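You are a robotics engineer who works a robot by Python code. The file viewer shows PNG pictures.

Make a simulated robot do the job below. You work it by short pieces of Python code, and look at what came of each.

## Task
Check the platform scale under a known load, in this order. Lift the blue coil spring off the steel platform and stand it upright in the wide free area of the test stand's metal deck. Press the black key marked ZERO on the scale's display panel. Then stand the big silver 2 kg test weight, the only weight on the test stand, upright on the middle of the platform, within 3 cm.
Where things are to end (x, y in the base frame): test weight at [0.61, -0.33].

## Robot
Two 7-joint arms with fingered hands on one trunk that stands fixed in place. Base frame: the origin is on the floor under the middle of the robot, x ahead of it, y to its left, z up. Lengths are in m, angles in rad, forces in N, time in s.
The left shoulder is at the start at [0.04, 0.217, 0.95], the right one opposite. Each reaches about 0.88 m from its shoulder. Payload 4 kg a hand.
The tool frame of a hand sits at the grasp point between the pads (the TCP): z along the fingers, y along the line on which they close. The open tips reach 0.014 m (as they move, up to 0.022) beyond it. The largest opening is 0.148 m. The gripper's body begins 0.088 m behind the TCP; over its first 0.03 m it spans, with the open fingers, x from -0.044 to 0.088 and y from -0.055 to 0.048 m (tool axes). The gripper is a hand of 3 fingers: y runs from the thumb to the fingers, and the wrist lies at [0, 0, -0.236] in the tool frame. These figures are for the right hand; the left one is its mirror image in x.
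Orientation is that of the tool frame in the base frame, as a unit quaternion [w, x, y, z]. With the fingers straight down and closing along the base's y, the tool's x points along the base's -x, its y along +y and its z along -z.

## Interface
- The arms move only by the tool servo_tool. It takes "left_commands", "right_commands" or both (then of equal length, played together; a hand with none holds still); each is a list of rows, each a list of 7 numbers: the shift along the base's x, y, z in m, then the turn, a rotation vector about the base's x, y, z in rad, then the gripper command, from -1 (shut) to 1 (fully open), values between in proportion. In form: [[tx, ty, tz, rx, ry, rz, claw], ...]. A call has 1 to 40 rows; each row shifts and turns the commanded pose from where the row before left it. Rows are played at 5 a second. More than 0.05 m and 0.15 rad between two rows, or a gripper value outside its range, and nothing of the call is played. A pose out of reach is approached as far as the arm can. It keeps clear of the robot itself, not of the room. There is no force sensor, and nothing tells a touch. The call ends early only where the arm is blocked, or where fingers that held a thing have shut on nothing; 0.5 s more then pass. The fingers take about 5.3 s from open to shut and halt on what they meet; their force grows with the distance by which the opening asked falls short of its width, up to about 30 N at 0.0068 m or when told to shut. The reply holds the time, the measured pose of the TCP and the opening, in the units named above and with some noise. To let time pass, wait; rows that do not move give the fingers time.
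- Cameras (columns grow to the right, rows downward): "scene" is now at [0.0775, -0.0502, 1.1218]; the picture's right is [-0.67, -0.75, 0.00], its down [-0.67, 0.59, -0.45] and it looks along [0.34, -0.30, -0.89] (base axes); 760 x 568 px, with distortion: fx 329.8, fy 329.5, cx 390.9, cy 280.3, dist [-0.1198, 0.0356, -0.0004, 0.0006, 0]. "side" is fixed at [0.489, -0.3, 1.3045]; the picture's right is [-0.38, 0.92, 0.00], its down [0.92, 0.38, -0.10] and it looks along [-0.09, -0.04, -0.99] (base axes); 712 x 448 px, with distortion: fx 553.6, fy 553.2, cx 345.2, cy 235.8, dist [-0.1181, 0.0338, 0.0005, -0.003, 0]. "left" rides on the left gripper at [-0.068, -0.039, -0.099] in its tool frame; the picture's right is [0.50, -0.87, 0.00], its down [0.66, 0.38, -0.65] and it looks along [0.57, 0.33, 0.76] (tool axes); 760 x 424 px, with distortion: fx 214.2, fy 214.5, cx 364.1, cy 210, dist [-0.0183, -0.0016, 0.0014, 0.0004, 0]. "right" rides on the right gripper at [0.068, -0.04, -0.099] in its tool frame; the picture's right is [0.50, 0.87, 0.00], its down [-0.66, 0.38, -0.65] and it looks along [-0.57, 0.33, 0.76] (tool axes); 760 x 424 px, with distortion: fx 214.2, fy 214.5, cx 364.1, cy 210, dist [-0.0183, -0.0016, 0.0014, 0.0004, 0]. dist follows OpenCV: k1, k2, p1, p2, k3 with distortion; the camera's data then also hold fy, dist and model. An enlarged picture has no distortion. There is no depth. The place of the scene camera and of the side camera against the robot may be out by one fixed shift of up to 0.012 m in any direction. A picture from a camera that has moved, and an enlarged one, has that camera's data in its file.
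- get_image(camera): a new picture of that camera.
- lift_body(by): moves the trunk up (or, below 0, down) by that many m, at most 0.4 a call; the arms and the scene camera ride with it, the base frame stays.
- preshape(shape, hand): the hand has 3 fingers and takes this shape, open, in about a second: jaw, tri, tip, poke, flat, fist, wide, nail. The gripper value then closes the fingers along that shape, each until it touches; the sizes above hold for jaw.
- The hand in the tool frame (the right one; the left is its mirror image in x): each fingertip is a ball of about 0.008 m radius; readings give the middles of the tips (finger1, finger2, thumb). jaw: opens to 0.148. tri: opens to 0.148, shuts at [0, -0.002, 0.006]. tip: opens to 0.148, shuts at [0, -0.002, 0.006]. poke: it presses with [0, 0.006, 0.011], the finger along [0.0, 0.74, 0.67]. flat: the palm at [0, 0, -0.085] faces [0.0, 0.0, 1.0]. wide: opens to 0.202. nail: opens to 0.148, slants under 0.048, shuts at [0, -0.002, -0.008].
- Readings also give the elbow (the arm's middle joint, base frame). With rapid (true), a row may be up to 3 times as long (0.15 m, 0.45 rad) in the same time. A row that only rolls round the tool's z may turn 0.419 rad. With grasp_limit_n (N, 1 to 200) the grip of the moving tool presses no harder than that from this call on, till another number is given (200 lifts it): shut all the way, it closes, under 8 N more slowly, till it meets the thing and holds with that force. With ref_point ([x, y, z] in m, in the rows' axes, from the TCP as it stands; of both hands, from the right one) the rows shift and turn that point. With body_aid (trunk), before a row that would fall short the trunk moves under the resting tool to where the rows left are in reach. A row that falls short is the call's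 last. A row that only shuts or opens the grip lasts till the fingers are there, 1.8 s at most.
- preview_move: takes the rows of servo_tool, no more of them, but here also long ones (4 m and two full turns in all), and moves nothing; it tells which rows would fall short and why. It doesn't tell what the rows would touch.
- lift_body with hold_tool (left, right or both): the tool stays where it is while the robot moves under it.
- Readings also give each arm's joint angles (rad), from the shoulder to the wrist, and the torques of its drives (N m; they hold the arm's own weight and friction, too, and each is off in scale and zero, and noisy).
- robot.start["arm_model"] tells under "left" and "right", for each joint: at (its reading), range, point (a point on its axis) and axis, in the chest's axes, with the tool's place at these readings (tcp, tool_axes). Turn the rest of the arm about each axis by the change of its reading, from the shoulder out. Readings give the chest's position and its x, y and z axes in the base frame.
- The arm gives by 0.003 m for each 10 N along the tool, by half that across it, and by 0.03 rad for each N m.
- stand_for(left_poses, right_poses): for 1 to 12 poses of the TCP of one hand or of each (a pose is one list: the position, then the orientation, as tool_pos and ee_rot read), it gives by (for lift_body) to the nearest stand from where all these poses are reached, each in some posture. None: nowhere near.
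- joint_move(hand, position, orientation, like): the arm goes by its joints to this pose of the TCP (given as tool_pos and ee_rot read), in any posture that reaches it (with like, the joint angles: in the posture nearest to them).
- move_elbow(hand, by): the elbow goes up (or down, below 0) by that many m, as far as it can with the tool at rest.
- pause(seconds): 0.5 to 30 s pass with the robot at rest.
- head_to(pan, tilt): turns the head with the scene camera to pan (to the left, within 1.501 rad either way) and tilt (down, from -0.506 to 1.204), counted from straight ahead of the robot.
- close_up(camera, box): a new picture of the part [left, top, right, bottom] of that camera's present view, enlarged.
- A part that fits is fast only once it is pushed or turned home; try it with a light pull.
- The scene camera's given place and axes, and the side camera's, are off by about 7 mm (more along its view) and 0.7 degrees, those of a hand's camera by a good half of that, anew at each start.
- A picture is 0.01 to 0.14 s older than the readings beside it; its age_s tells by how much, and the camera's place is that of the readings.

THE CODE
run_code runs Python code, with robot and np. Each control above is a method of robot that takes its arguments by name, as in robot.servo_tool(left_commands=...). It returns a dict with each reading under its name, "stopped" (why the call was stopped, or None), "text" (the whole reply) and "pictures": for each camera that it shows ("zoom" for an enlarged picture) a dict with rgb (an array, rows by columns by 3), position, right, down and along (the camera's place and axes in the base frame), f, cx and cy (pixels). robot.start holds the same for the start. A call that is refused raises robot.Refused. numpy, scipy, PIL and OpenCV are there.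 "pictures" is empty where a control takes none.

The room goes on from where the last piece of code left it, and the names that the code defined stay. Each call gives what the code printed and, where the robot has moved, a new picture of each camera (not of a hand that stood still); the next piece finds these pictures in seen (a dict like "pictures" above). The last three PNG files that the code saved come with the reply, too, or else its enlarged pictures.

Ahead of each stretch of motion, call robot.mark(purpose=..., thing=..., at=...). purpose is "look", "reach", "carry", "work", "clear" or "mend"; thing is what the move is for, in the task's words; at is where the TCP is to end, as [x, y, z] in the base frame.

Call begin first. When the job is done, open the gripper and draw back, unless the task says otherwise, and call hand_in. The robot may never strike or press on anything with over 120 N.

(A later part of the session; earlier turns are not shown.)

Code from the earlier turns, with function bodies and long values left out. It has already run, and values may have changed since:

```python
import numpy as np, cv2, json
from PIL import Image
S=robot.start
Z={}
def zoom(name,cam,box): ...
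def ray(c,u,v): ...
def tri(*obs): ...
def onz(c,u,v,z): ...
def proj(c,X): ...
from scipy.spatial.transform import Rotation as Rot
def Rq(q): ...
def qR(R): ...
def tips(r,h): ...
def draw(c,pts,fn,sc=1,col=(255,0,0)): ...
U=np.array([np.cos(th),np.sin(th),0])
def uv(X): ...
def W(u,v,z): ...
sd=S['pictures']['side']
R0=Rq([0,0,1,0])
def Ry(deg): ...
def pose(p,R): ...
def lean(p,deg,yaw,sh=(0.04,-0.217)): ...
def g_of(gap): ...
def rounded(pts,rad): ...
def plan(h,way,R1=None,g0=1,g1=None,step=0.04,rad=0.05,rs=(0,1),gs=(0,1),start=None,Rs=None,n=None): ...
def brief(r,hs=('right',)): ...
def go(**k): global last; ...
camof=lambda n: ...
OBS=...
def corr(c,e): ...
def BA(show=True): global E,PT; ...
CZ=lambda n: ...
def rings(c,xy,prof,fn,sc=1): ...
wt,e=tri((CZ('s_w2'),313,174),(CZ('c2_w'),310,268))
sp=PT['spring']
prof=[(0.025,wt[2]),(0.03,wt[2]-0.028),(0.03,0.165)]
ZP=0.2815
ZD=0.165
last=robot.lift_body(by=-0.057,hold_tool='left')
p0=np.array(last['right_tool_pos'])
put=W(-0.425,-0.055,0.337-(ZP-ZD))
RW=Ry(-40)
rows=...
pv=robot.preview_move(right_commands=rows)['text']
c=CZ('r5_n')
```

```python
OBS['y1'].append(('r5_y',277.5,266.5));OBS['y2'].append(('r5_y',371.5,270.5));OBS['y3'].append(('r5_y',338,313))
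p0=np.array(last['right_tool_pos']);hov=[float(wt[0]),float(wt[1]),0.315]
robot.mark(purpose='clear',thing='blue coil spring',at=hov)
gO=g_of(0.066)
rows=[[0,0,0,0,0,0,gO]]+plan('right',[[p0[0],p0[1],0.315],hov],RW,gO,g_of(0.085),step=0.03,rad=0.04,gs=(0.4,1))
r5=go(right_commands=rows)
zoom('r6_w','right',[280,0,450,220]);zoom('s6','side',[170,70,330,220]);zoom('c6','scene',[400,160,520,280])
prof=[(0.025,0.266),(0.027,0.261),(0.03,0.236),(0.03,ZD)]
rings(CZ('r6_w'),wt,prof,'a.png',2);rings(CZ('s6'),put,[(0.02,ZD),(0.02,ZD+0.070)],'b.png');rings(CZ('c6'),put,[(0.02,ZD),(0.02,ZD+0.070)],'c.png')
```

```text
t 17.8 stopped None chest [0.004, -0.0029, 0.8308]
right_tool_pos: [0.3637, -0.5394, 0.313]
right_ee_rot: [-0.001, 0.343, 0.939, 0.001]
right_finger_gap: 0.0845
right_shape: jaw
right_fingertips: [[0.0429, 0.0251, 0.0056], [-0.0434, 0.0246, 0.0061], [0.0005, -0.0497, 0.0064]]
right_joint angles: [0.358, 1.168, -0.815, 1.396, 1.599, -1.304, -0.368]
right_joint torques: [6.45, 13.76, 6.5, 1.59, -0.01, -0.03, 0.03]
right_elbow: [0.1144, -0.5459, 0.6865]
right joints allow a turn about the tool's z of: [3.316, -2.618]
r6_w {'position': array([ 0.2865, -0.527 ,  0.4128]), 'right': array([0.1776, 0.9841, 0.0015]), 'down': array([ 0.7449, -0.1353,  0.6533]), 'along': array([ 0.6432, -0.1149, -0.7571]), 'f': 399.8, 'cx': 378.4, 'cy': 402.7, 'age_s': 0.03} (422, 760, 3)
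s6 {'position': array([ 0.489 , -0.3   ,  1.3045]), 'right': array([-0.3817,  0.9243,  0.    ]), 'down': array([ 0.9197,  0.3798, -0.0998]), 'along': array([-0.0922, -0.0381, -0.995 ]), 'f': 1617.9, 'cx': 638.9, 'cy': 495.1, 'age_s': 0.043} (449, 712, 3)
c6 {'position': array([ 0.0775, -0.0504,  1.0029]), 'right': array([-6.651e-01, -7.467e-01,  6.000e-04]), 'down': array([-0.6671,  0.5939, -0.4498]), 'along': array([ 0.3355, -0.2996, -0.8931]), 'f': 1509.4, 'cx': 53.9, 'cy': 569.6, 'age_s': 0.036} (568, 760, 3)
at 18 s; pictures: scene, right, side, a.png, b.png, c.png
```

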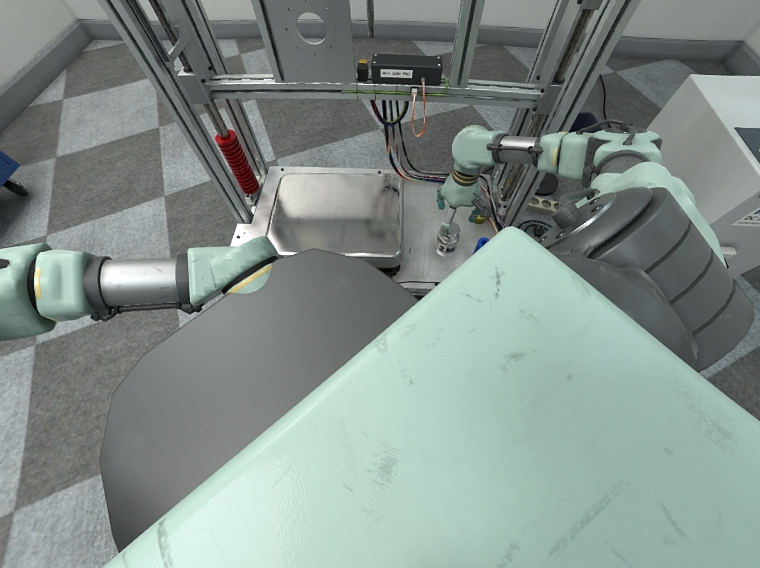

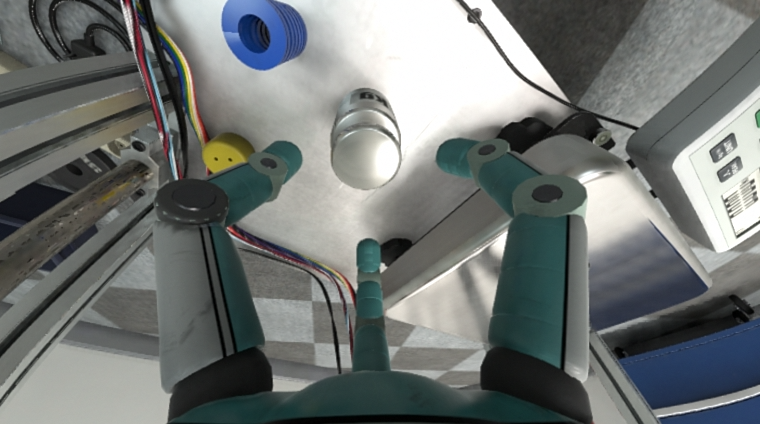

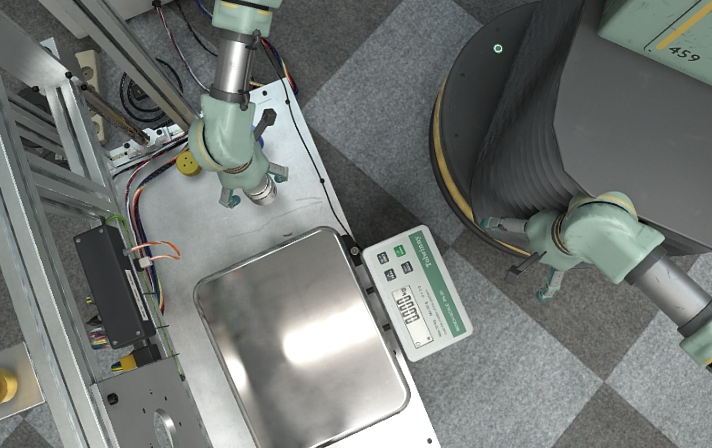

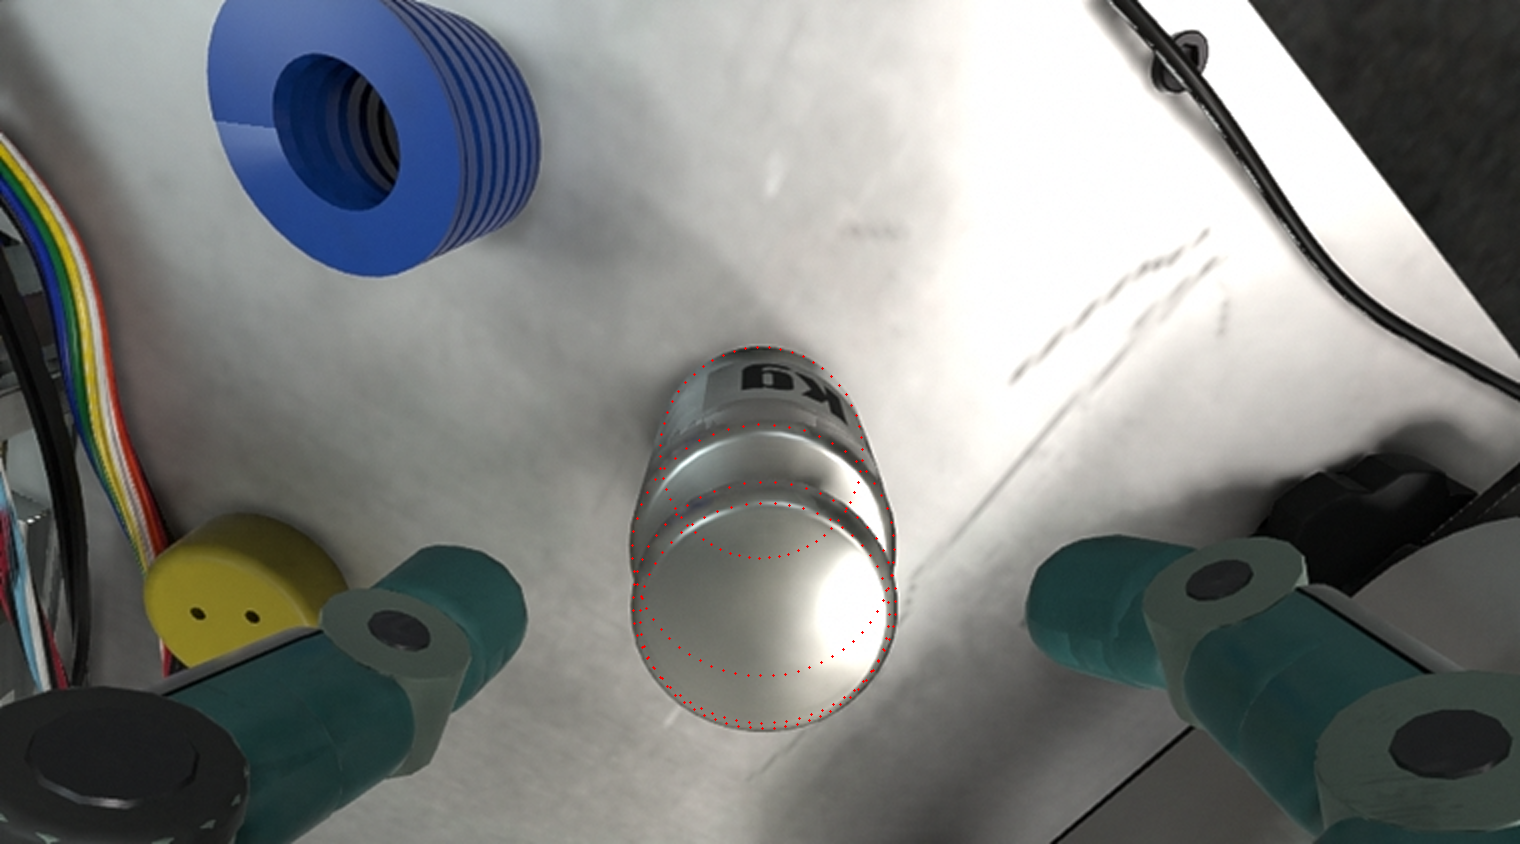

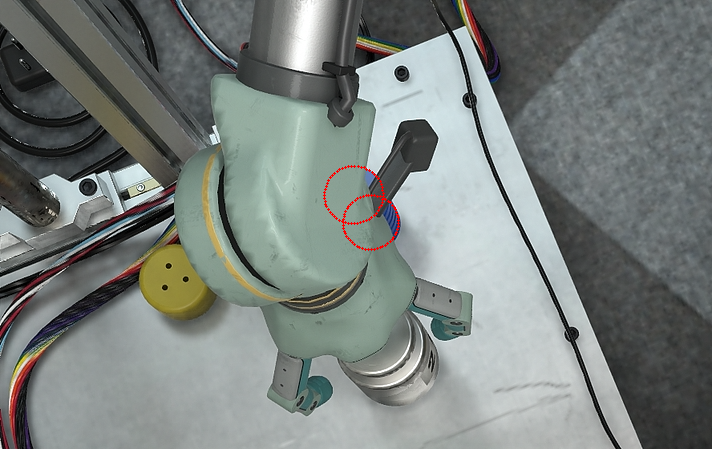

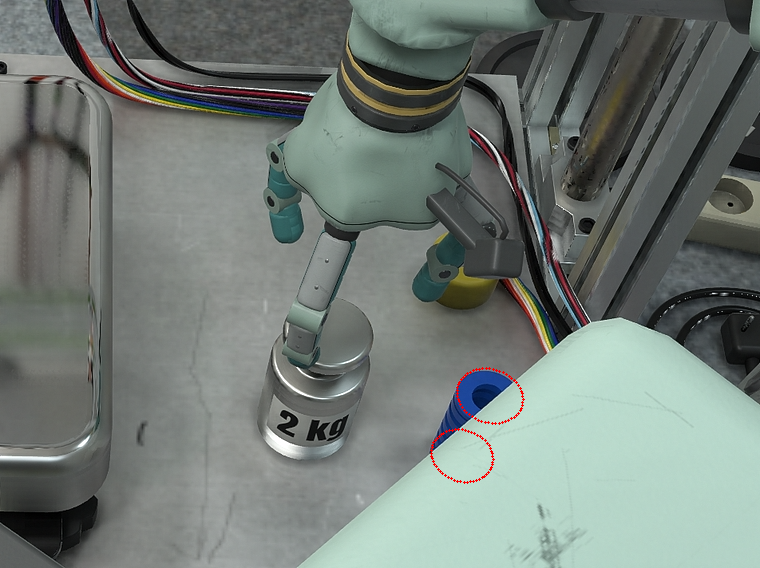

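```python
BA(False);K=PT['zero'];print(K)
A=np.array([PT[k] for k in ('lcd1','lcd2','green1','green2','green3','green4')]);cf=np.linalg.lstsq(np.c_[A[:,:2],np.ones(6)],A[:,2],rcond=None)[0]
nK=np.array([-cf[0],-cf[1],1]);nK/=np.linalg.norm(nK);print('normal',nK,np.degrees(np.arccos(nK[2])),[round(PT[k][2]-cf@[*PT[k][:2],1],4) for k in ('zero','on','unit','peak')])
PK=np.array([0,0.006,0.011])
for yaw in (20,35):
  for t in (15,20,25,30):
    RL=Ry(yaw)*Rot.from_euler('x',t,degrees=True);o=RL.apply(PK)
    rows=plan('left',[K+nK*0.05-o,K-nK*0.006-o],RL,1,step=0.04,rs=(0,0.7))
    print(yaw,t,robot.preview_move(left_commands=rows)['text'].split('\nleft fingertips')[0])
zoom('s_disp0','side',[365,230,465,360])
```

```text
rms 0.6535961222403995 max 2.63402247634581
side [ 0.0011  0.0022 -0.0054 -0.     -0.0017  0.0004]
scene [ 0.0042  0.     -0.0045  0.0089  0.0059  0.0055]
right [-0.0006 -0.0012  0.0008 -0.0051 -0.0099  0.0132]
left [ 0. -0. -0. -0. -0.  0.]
[ 0.40563909 -0.20772896  0.25650855]
normal [-0.1089503   0.08358266  0.99052702] 7.89267889410778 [np.float64(0.0002), np.float64(0.0006), np.float64(0.0013), np.float64(0.001)]
20 15 every row is in reach
20 20 every row is in reach
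20 25 every row is in reach
20 30 every row is in reach
35 15 every row is in reach
35 20 every row is in reach
35 25 every row is in reach
35 30 every row is in reach
s_disp0 {'position': array([ 0.489 , -0.3   ,  1.3045]), 'right': array([-0.3817,  0.9243,  0.    ]), 'down': array([ 0.9197,  0.3798, -0.0998]), 'along': array([-0.0922, -0.0381, -0.995 ]), 'f': 1887.3, 'cx': 115.0, 'cy': 19.9, 'age_s': 0.043} (449, 712, 3)
at 18 s; pictures: scene, side, 124_zoom.png
```

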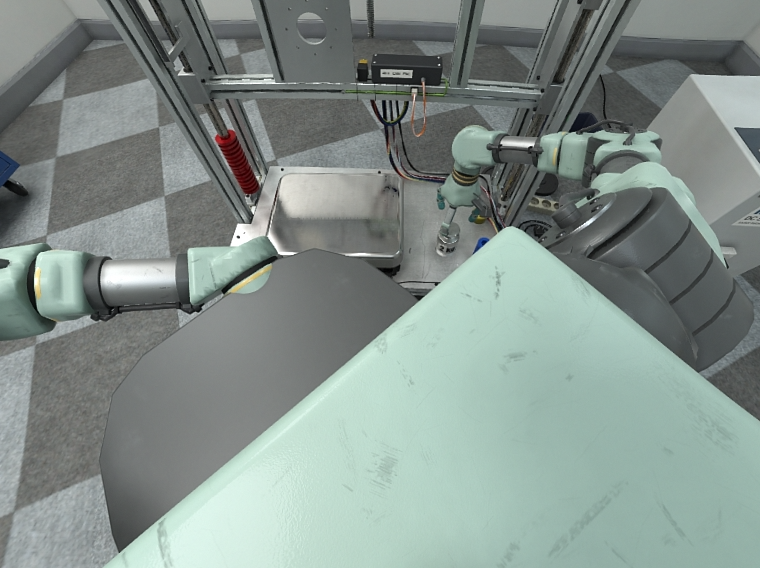

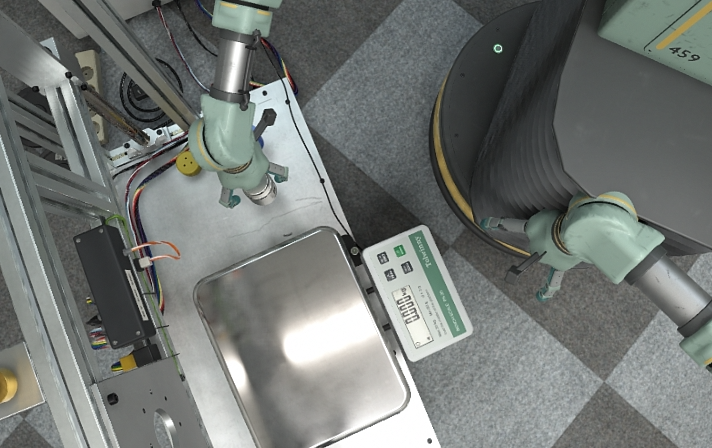

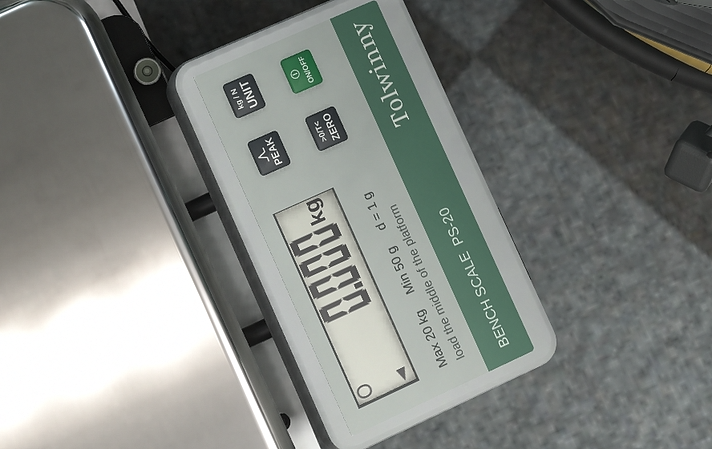

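```python
robot.mark(purpose='reach',thing='black key marked ZERO',at=[float(x) for x in K+[0,0,0.012]])
last=robot.preshape(shape='poke',hand='left');brief(last,('left',))
```

```text
t 19.4 stopped None chest [0.004, -0.0029, 0.8308]
left_tool_pos: [0.309, -0.0501, 0.4476]
left_ee_rot: [0.0, -0.001, 1.0, 0.001]
left_finger_gap: 0.0
left_shape: poke
left_fingertips: [[-0.0158, 0.0091, -0.0308], [0.0161, 0.0088, -0.0313], [0.0001, 0.0017, 0.0046]]
left_joint angles: [1.466, 0.017, -1.983, 2.004, -2.281, 1.48, 0.056]
left_joint torques: [14.69, -0.43, 6.12, 1.4, -0.03, 0.08, -0.16]
left_elbow: [0.4001, 0.1952, 0.782]
at 19 s; pictures: scene, left, side
```

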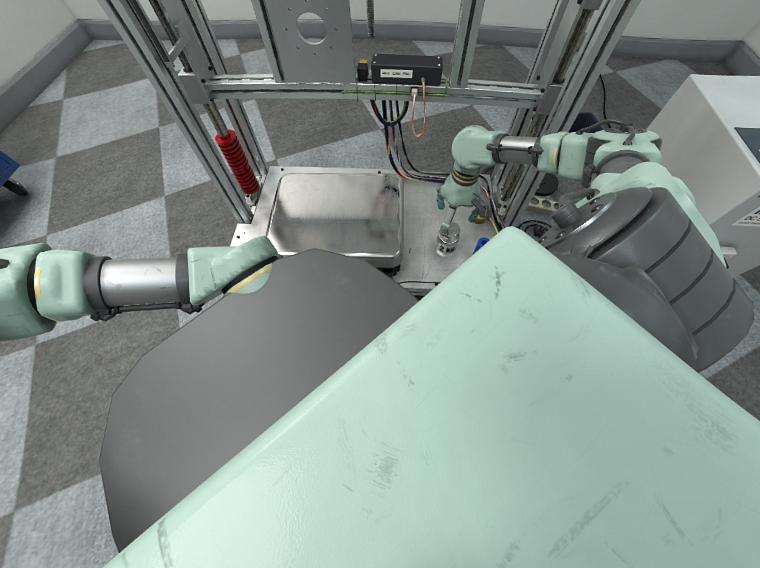

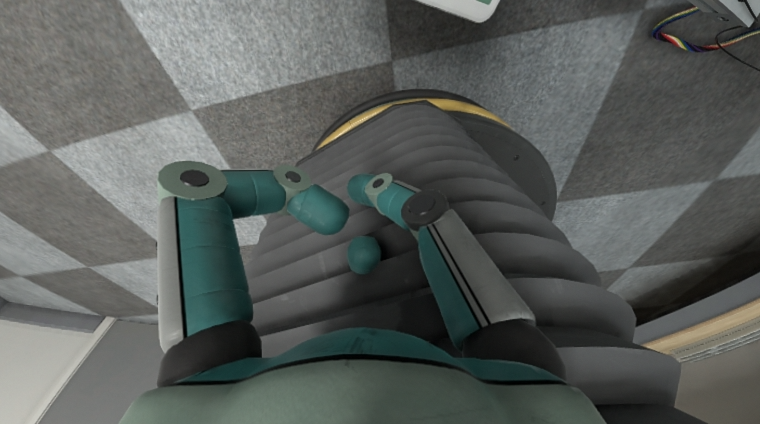

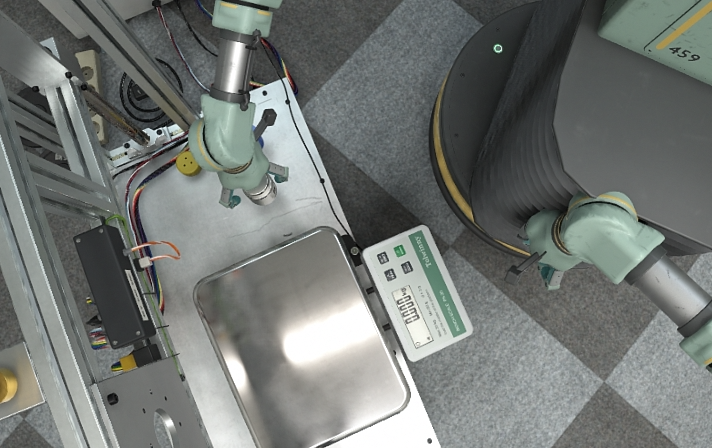

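```python
RL=Ry(30)*Rot.from_euler('x',24,degrees=True)
TB=np.array([0,0.0015,0.0052]);o=RL.apply(TB)
Lhome=np.array(last['left_tool_pos'])
hovL=K+nK*(0.008+0.02)-o
rows=plan('left',[hovL+nK*0.04,hovL],RL,1,step=0.04,rs=(0,0.8),rad=0.04)
pv=robot.preview_move(left_commands=rows)['text'];print(pv,hovL)
if 'every row is in reach' in pv:
    robot.mark(purpose='reach',thing='black key marked ZERO',at=[float(x) for x in hovL])
    r6=go(left_commands=rows)
    tp=tips(r6,'left')[2];print(tp,tp-K,(tp-K)@nK)
    zoom('l7','left',[280,90,450,250]);zoom('s7','side',[370,235,435,300])
    draw(CZ('l7'),[tp,K,PT['on'],PT['unit'],PT['peak']],'a.png',2);draw(CZ('s7'),[tp,K],'b.png')
```

```text
every row is in reach
left fingertips at the last pose, as now bent (base frame): [[0.405, -0.178, 0.314], [0.378, -0.194, 0.314], [0.402, -0.204, 0.284]] [ 0.40221612 -0.20474371  0.28960385]
t 22.5 stopped None chest [0.0039, -0.0032, 0.8308]
left_tool_pos: [0.4024, -0.2049, 0.2899]
left_ee_rot: [0.053, -0.253, 0.945, -0.2]
left_finger_gap: 0.0
left_shape: poke
left_fingertips: [[-0.0158, 0.0097, -0.032], [0.0159, 0.0087, -0.0326], [-0.0003, -0.0009, 0.0057]]
left_joint angles: [0.942, -0.141, -1.852, 1.229, -2.667, 1.026, 0.368]
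left_joint torques: [14.16, -4.29, 5.36, 3.0, -0.22, -0.09, -0.14]
left_elbow: [0.3236, 0.1376, 0.6128]
left joints allow a turn about the tool's z of: [4.189, -0.349]
[ 0.40421923 -0.20746497  0.28505218] [-0.00141986  0.00026399  0.02854363] 0.028449996659295353
l7 {'position': array([ 0.4591, -0.166 ,  0.3964]), 'right': array([-0.04  , -0.9357,  0.3505]), 'down': array([-0.8716,  0.2042,  0.4457]), 'along': array([-0.4886, -0.2877, -0.8238]), 'f': 559.3, 'cx': 377.7, 'cy': 316.8, 'age_s': 0.04} (422, 760, 3)
s7 {'position': array([ 0.489 , -0.3   ,  1.3045]), 'right': array([-0.3817,  0.9243,  0.    ]), 'down': array([ 0.9197,  0.3798, -0.0998]), 'along': array([-0.0922, -0.0381, -0.995 ]), 'f': 3798.4, 'cx': -39.5, 'cy': 5.5, 'age_s': 0.037} (449, 712, 3)
at 23 s; pictures: scene, left, side, a.png, b.png
```

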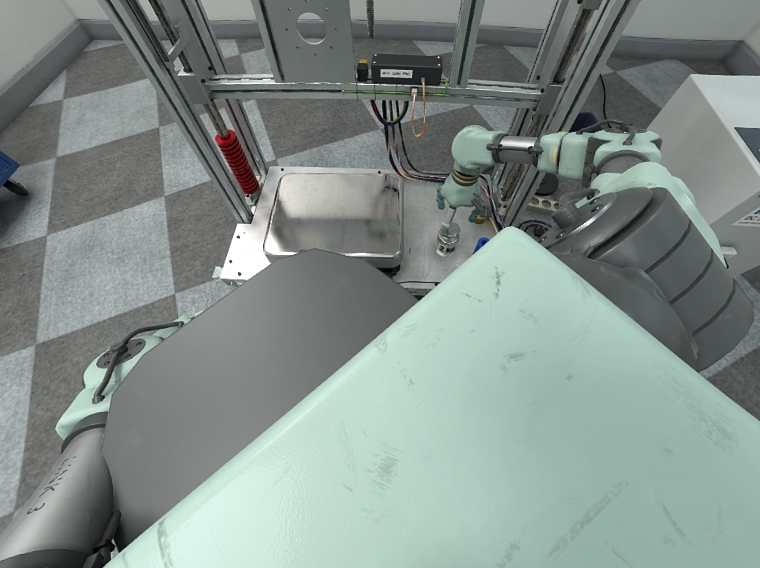

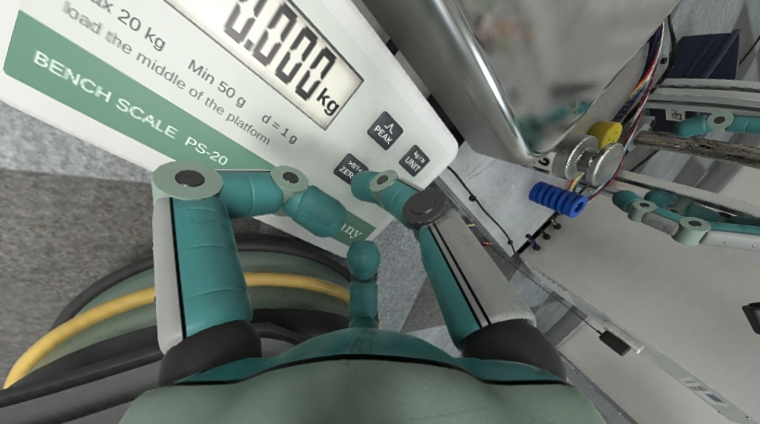

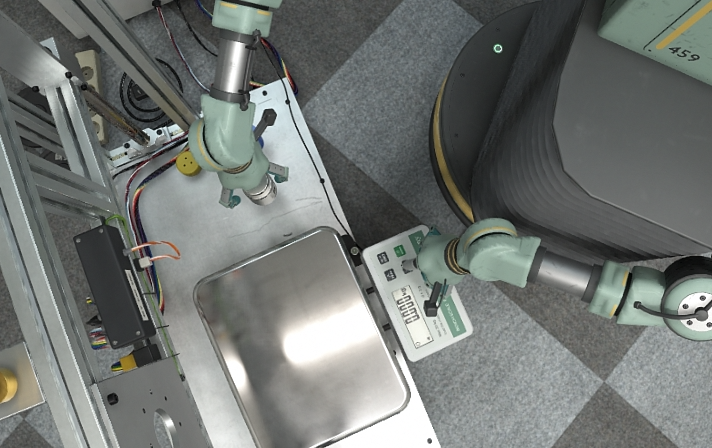

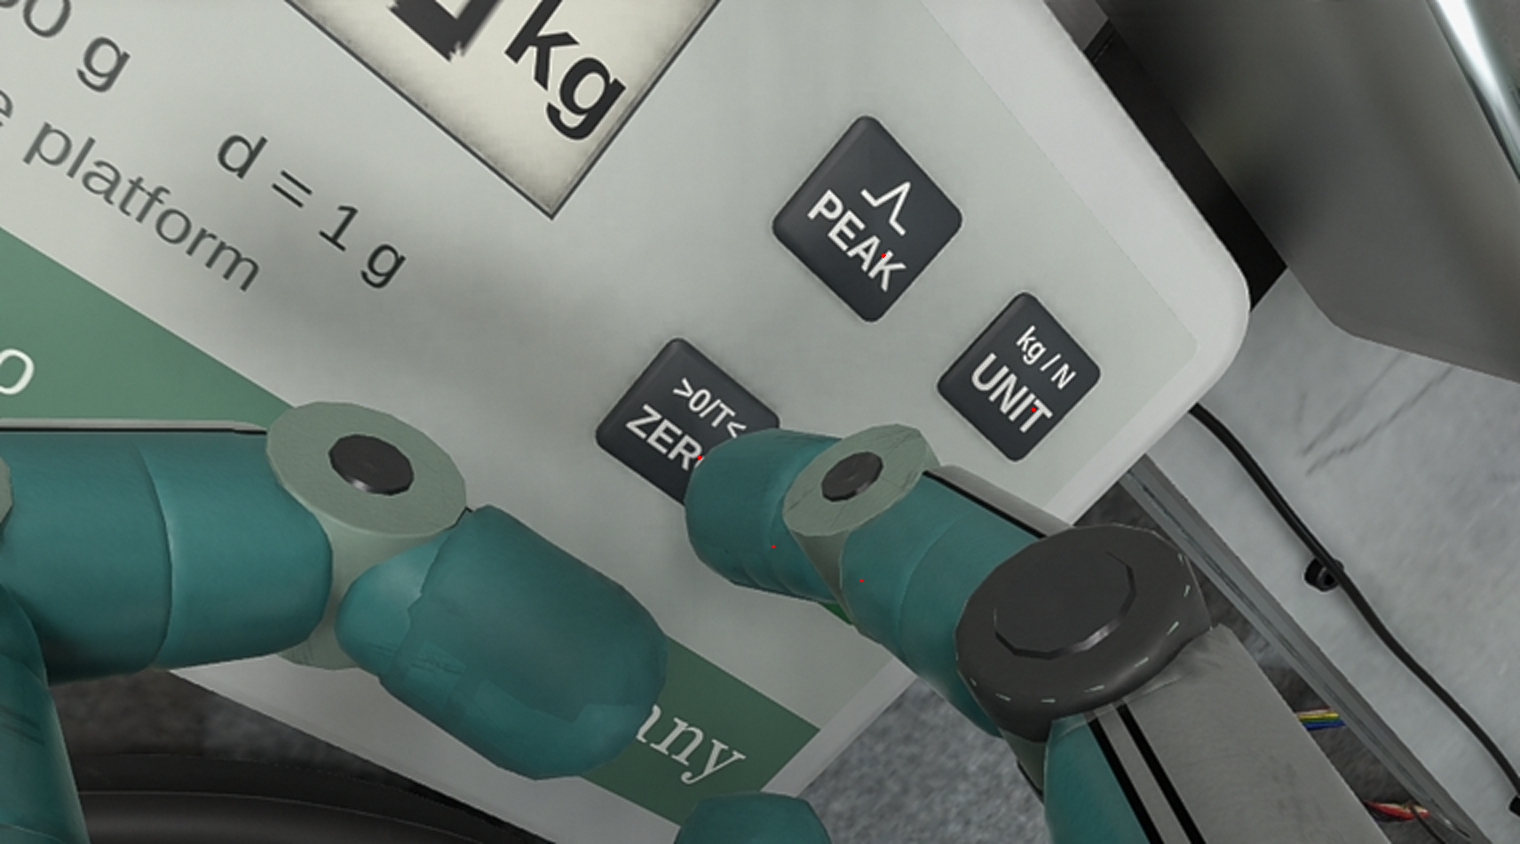

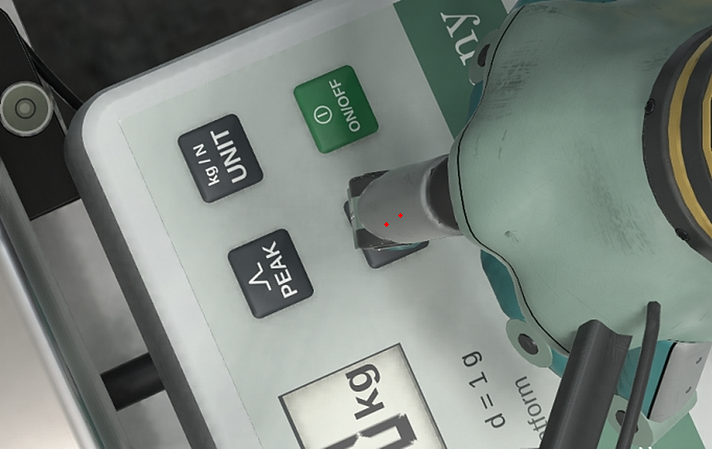

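```python
tp=np.array(r6['left_tool_pos'])+RL.apply([0,0.0003,0.0055])
d=K+nK*0.0035-tp;print(d)
endL=np.array(r6['left_tool_pos'])+d
robot.mark(purpose='work',thing='black key marked ZERO',at=[float(x) for x in endL])
rows=[[*map(float,d*f),0,0,0,1] for f in (0.3,0.3,0.2,0.12,0.08)]
r7=go(left_commands=rows)
tp=tips(r7,'left')[2];print('aim',endL,'tip',tp-K,(tp-K)@nK)
zoom('l8','left',[280,110,450,270]);zoom('s8','side',[365,230,465,360])
```

```text
[ 0.00187627 -0.00083643 -0.02477808]
t 24.1 stopped None chest [0.0019, -0.0024, 0.8306]
left_tool_pos: [0.4043, -0.2064, 0.269]
left_ee_rot: [0.054, -0.252, 0.945, -0.202]
left_finger_gap: 0.0
left_shape: poke
left_fingertips: [[-0.0158, 0.0097, -0.032], [0.0159, 0.0087, -0.0326], [0.0002, 0.001, 0.0059]]
left_joint angles: [0.901, -0.162, -1.85, 1.134, -2.651, 0.963, 0.335]
left_joint torques: [10.08, -2.42, 2.87, 1.01, 0.17, 0.36, -0.17]
left_elbow: [0.3134, 0.1293, 0.6046]
left joints allow a turn about the tool's z of: [4.014, 0.0]
aim [ 0.40427627 -0.20573643  0.26512192] tip [-7.64355612e-04 -7.06023509e-05  6.69827032e-03] 0.006712193356548941
l8 {'position': array([ 0.4621, -0.1687,  0.376 ]), 'right': array([-0.0426, -0.9338,  0.3552]), 'down': array([-0.8733,  0.2075,  0.4408]), 'along': array([-0.4853, -0.2914, -0.8243]), 'f': 560.8, 'cx': 377.6, 'cy': 264.1, 'age_s': 0.045} (422, 760, 3)
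s8 {'position': array([ 0.489 , -0.3   ,  1.3045]), 'right': array([-0.3817,  0.9243,  0.    ]), 'down': array([ 0.9197,  0.3798, -0.0998]), 'along': array([-0.0922, -0.0381, -0.995 ]), 'f': 1887.3, 'cx': 115.0, 'cy': 19.9, 'age_s': 0.042} (449, 712, 3)
at 24 s; pictures: scene, left, side, 134_zoom.png, 135_zoom.png
```

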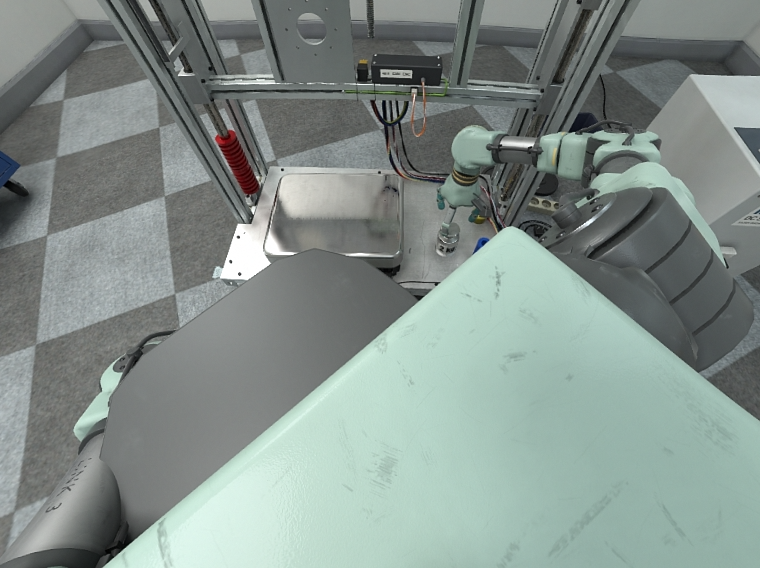

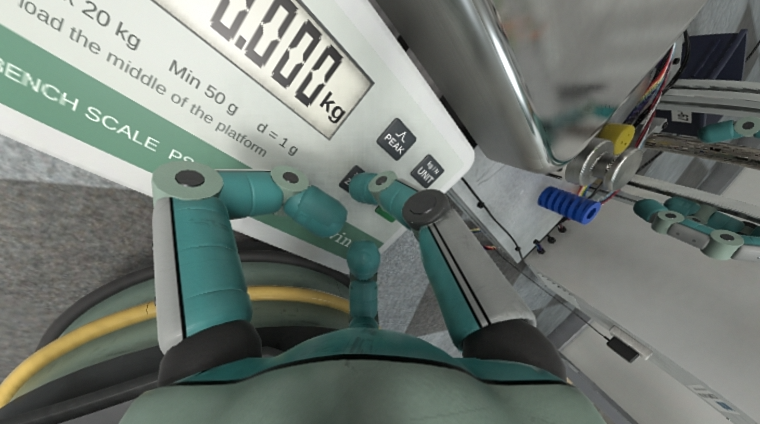

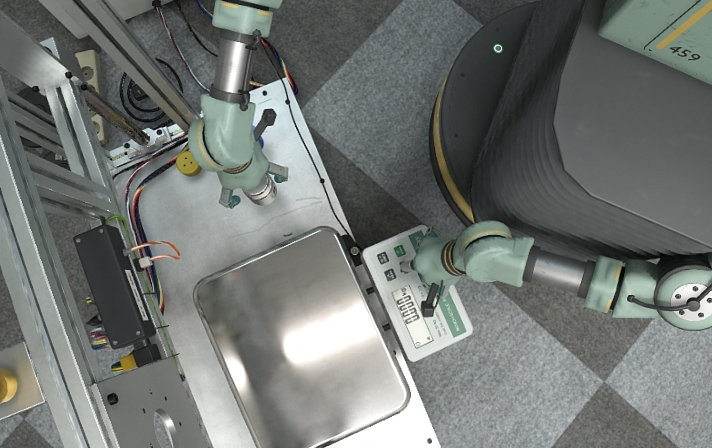

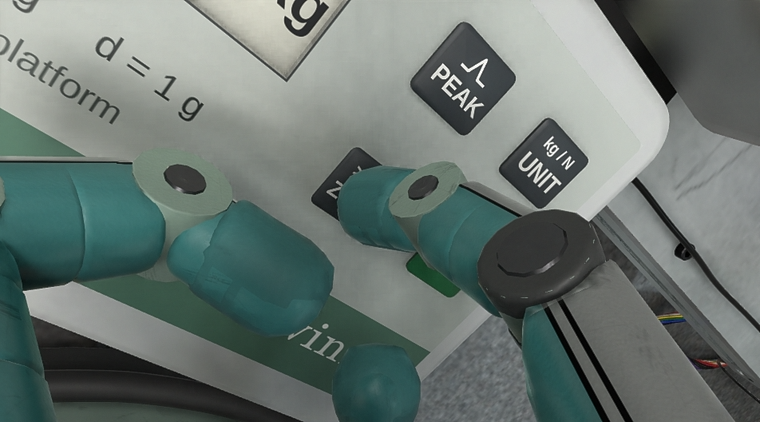

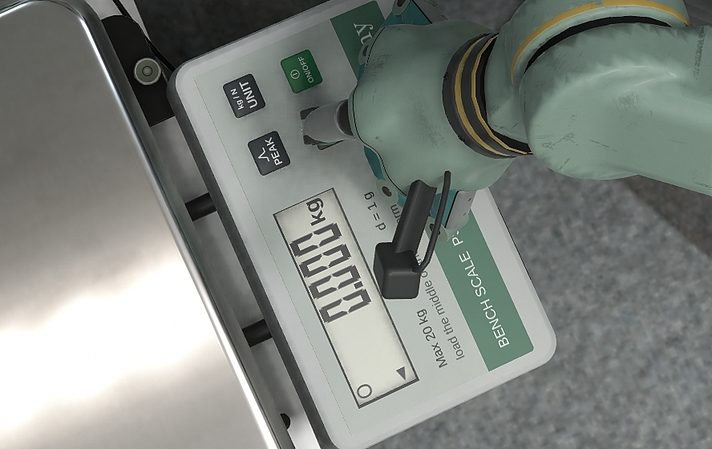

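```python
zoom('l8k','left',[325,150,400,225])
def rect(c,h=0,s=0.0001,ru=(-0.055,0.06),rv=(-0.03,0.055)):
    e1=U-nK*(U@nK);e1/=np.linalg.norm(e1);e2=np.cross(e1,nK)
    a,b=np.meshgrid(np.arange(ru[1],ru[0],-s),np.arange(rv[1],rv[0],-s))
    X=K+nK*h+a[...,None]*e1+b[...,None]*e2-c['position'];z=X@c['along']
    return cv2.remap(np.ascontiguousarray(c['rgb']),(c['cx']+c['f']*(X@c['right'])/z).astype('f4'),(c['cy']+c['f']*(X@c['down'])/z).astype('f4'),cv2.INTER_CUBIC)
A7,A8=rect(CZ('l7')),rect(CZ('l8'))
g7,g8=[cv2.cvtColor(a,cv2.COLOR_RGB2GRAY) for a in (A7,A8)]
Image.fromarray(np.dstack([g7,g8,g8])).save('a.png');Image.fromarray(Z['l8k']['rgb']).save('b.png')
# force estimate from torque change
def jac(r,h):
    m=S['arm_model'][h];P=np.array(m['point'],float);Ax=np.array(m['axis'],float);T=np.array(m['tcp'],float)
    dq=np.array(r[h+'_joint angles'])-m['at']
    for i in range(7):
        R=Rot.from_rotvec(Ax[i]*dq[i]);T=P[i]+R.apply(T-P[i])
        for j in range(i+1,7): P[j]=P[i]+R.apply(P[j]-P[i]);Ax[j]=R.apply(Ax[j])
    return np.cross(Ax,T-P)
J=jac(r7,'left');dt=np.array(r7['left_joint torques'])-r6['left_joint torques']
print('force by arm',np.linalg.lstsq(J,dt,rcond=None)[0])
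```

```text
l8k {'position': array([ 0.4621, -0.1687,  0.376 ]), 'right': array([-0.0426, -0.9338,  0.3552]), 'down': array([-0.8733,  0.2075,  0.4408]), 'along': array([-0.4853, -0.2914, -0.8243]), 'f': 1202.2, 'cx': 388.8, 'cy': 337.1, 'age_s': 0.045} (422, 760, 3)
force by arm [  1.73106327  -3.58360924 -13.66113465]
at 24 s; pictures: a.png, b.png
```

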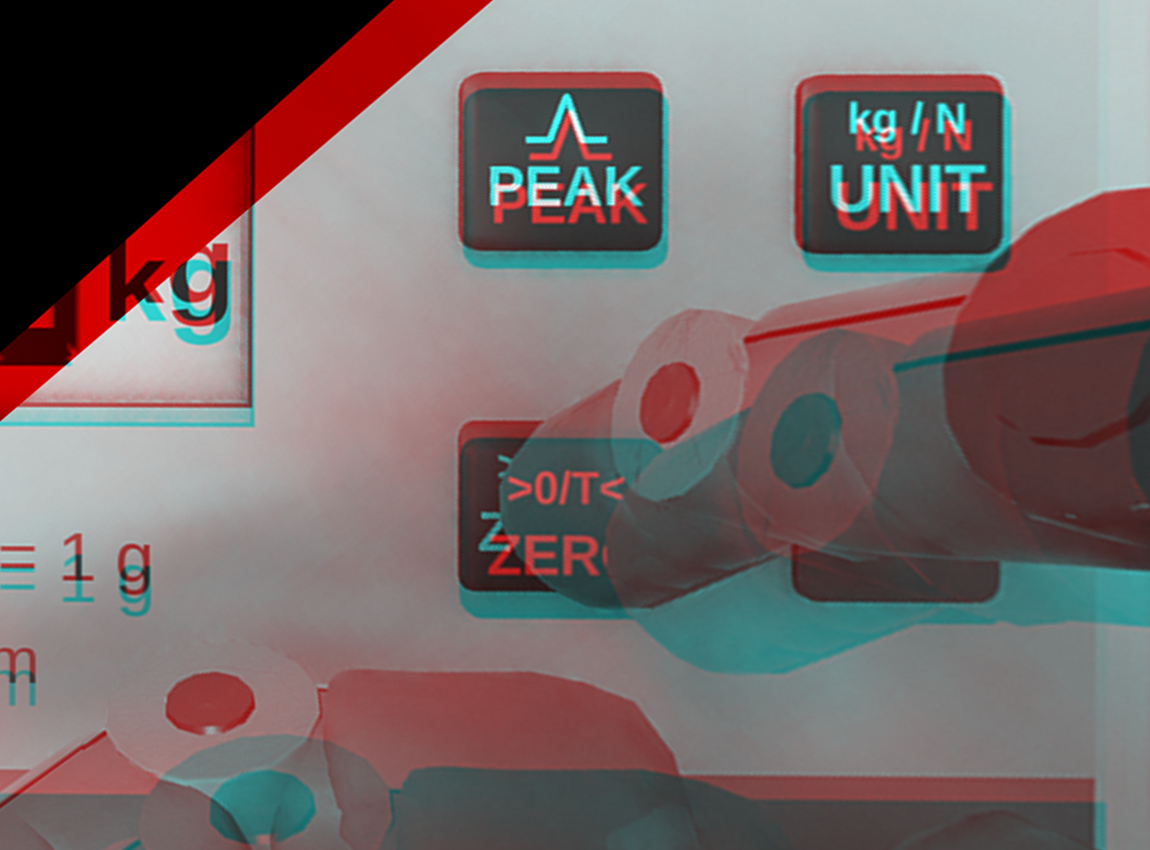

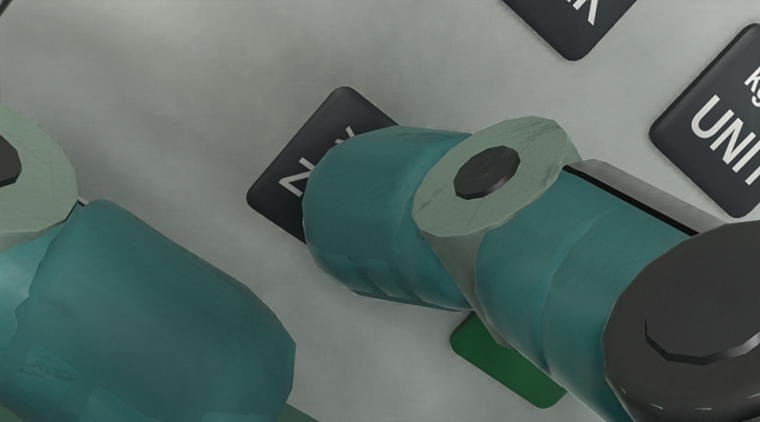

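```python
pL=np.array(last['left_tool_pos']);back=[0.36,-0.07,0.43]
rows=plan('left',[pL+nK*0.06,back],RL,1,step=0.04,rad=0.04)
pv=robot.preview_move(left_commands=rows)['text'];print(pv)
if 'every row is in reach' in pv:
    robot.mark(purpose='clear',thing='black key marked ZERO',at=back)
    r8=go(left_commands=rows);print(r8['right_tool_pos'],r8['right_ee_rot'])
    zoom('s9','side',[365,230,465,360]);zoom('r9_w','right',[280,60,450,220])
    Image.fromarray(Z['s9']['rgb']).save('a.png');rings(CZ('r9_w'),wt,prof,'b.png',2)
```

```text
every row is in reach
left fingertips at the last pose, as now bent (base frame): [[0.362, -0.042, 0.451], [0.335, -0.058, 0.452], [0.36, -0.07, 0.421]]
t 26.2 stopped None chest [0.0035, -0.0017, 0.8309]
left_tool_pos: [0.3598, -0.0692, 0.4257]
left_ee_rot: [0.053, -0.252, 0.945, -0.2]
left_finger_gap: 0.0
left_shape: poke
left_fingertips: [[-0.0158, 0.0097, -0.032], [0.0159, 0.0087, -0.0326], [-0.0006, 0.0, 0.006]]
left_joint angles: [1.22, 0.257, -1.868, 2.075, -2.793, 1.367, 0.572]
left_joint torques: [14.74, -0.09, 6.01, 2.93, -0.18, -0.07, -0.22]
left_elbow: [0.3749, 0.281, 0.6981]
left joints allow a turn about the tool's z of: [4.538, -2.618]
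[0.3652, -0.5405, 0.3131] [-0.001, 0.343, 0.939, 0.001]
s9 {'position': array([ 0.489 , -0.3   ,  1.3045]), 'right': array([-0.3817,  0.9243,  0.    ]), 'down': array([ 0.9197,  0.3798, -0.0998]), 'along': array([-0.0922, -0.0381, -0.995 ]), 'f': 1887.3, 'cx': 115.0, 'cy': 19.9, 'age_s': 0.032} (449, 712, 3)
r9_w {'position': array([ 0.2878, -0.5257,  0.4123]), 'right': array([0.1774, 0.9841, 0.0028]), 'down': array([ 0.7435, -0.1359,  0.6547]), 'along': array([ 0.6447, -0.1141, -0.7559]), 'f': 556.3, 'cx': 377.7, 'cy': 395.4, 'age_s': 0.019} (422, 760, 3)
at 26 s; pictures: scene, left, side, a.png, b.png
```

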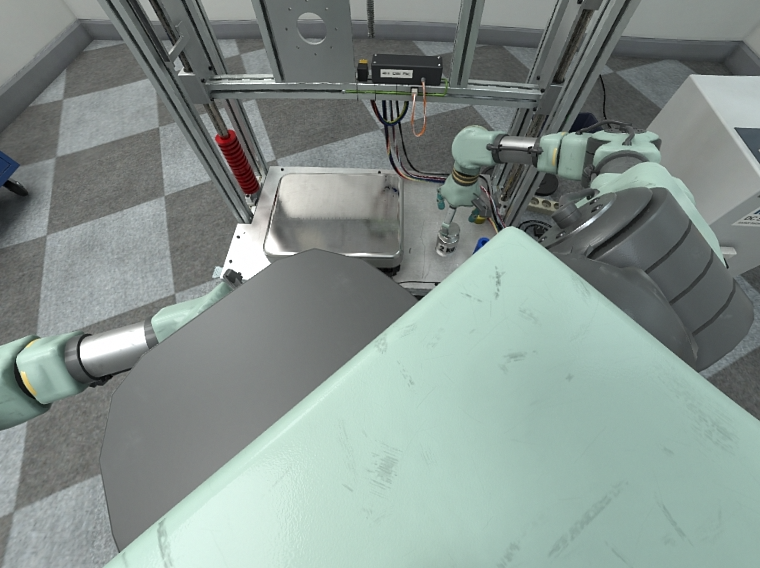

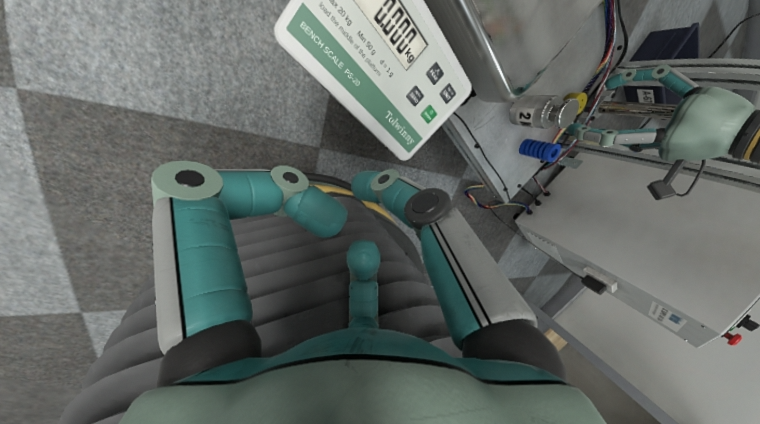

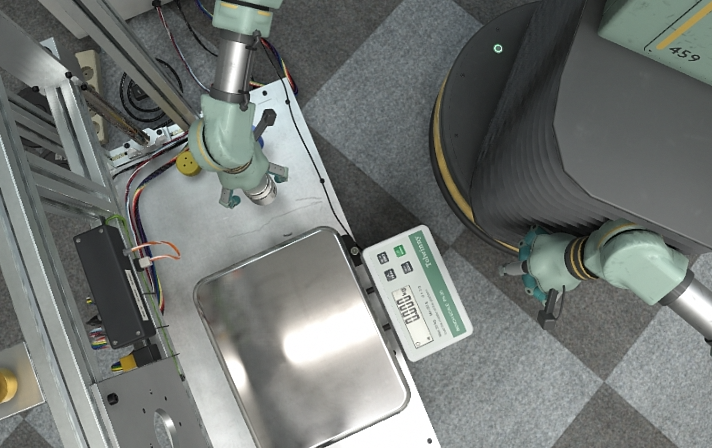

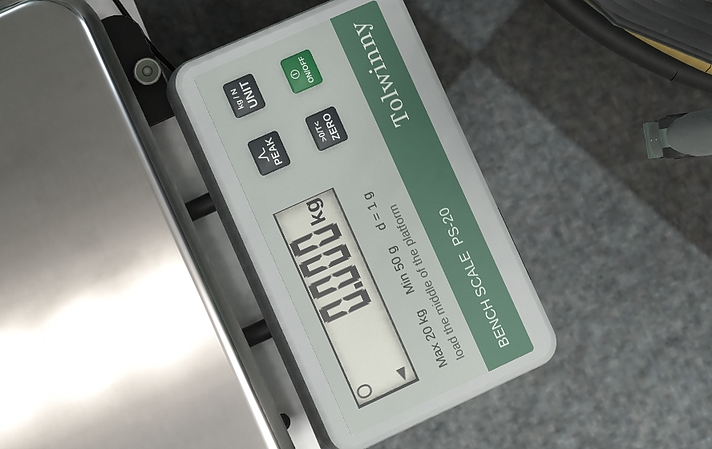

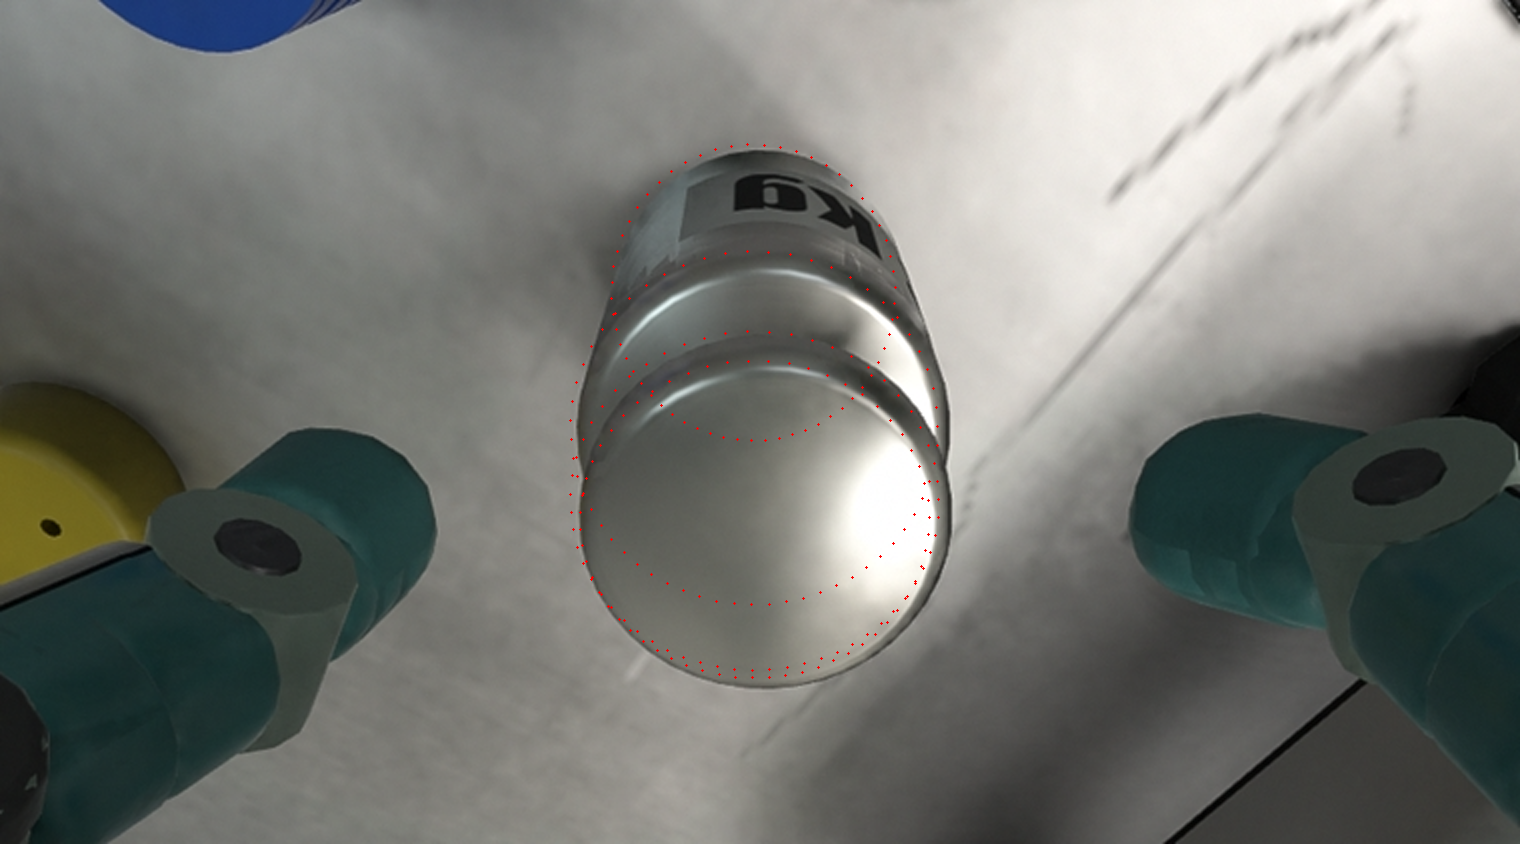

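```python
gw=[0.3643,-0.5405,0.2535]
robot.mark(purpose='reach',thing='2 kg test weight',at=gw)
rows=plan('right',[gw],RW,g_of(0.085),g_of(0.078),step=0.018,start=[0.3645,-0.540,0.313],Rs=RW)+[[0,0,0,0,0,0,-1]]
r9=go(right_commands=rows,grasp_limit_n=200)
zoom('r10','right',[270,110,460,280]);zoom('c10','scene',[410,185,495,270]);zoom('l10','left',[495,70,625,165])
```

```text
t 30.8 stopped None chest [0.0036, -0.0028, 0.8311]
right_tool_pos: [0.3634, -0.5393, 0.2517]
right_ee_rot: [0.0, 0.341, 0.94, 0.007]
right_finger_gap: 0.0385
right_shape: jaw
right_fingertips: [[0.0183, 0.0109, 0.0041], [-0.0188, 0.0103, 0.0043], [0.0, -0.0257, 0.0039]]
right_joint angles: [0.339, 1.033, -0.813, 1.183, 1.539, -1.196, -0.527]
right_joint torques: [9.75, 17.17, 8.91, 2.22, -0.25, 0.05, -0.01]
right_elbow: [0.1269, -0.5191, 0.6443]
right joints allow a turn about the tool's z of: [3.491, -2.443]
r10 {'position': array([ 0.2859, -0.5273,  0.3497]), 'right': array([0.1731, 0.9848, 0.0138]), 'down': array([ 0.742 , -0.1395,  0.6556]), 'along': array([ 0.6476, -0.1032, -0.7549]), 'f': 527.4, 'cx': 377.7, 'cy': 248.6, 'age_s': 0.023} (422, 760, 3)
c10 {'position': array([ 0.0781, -0.051 ,  1.0027]), 'right': array([-6.651e-01, -7.467e-01,  5.000e-04]), 'down': array([-0.6674,  0.5941, -0.449 ]), 'along': array([ 0.335 , -0.299 , -0.8935]), 'f': 2151.0, 'cx': -29.0, 'cy': 635.4, 'age_s': 0.029} (568, 760, 3)
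l10 {'position': array([ 0.4178, -0.0313,  0.5323]), 'right': array([-0.039 , -0.9355,  0.3509]), 'down': array([-0.872 ,  0.2034,  0.4453]), 'along': array([-0.4879, -0.2886, -0.8237]), 'f': 886.2, 'cx': -458.7, 'cy': 609.2, 'age_s': 0.039} (422, 760, 3)
at 31 s; pictures: scene, right, side, 144_zoom.png, 145_zoom.png, 146_zoom.png
```

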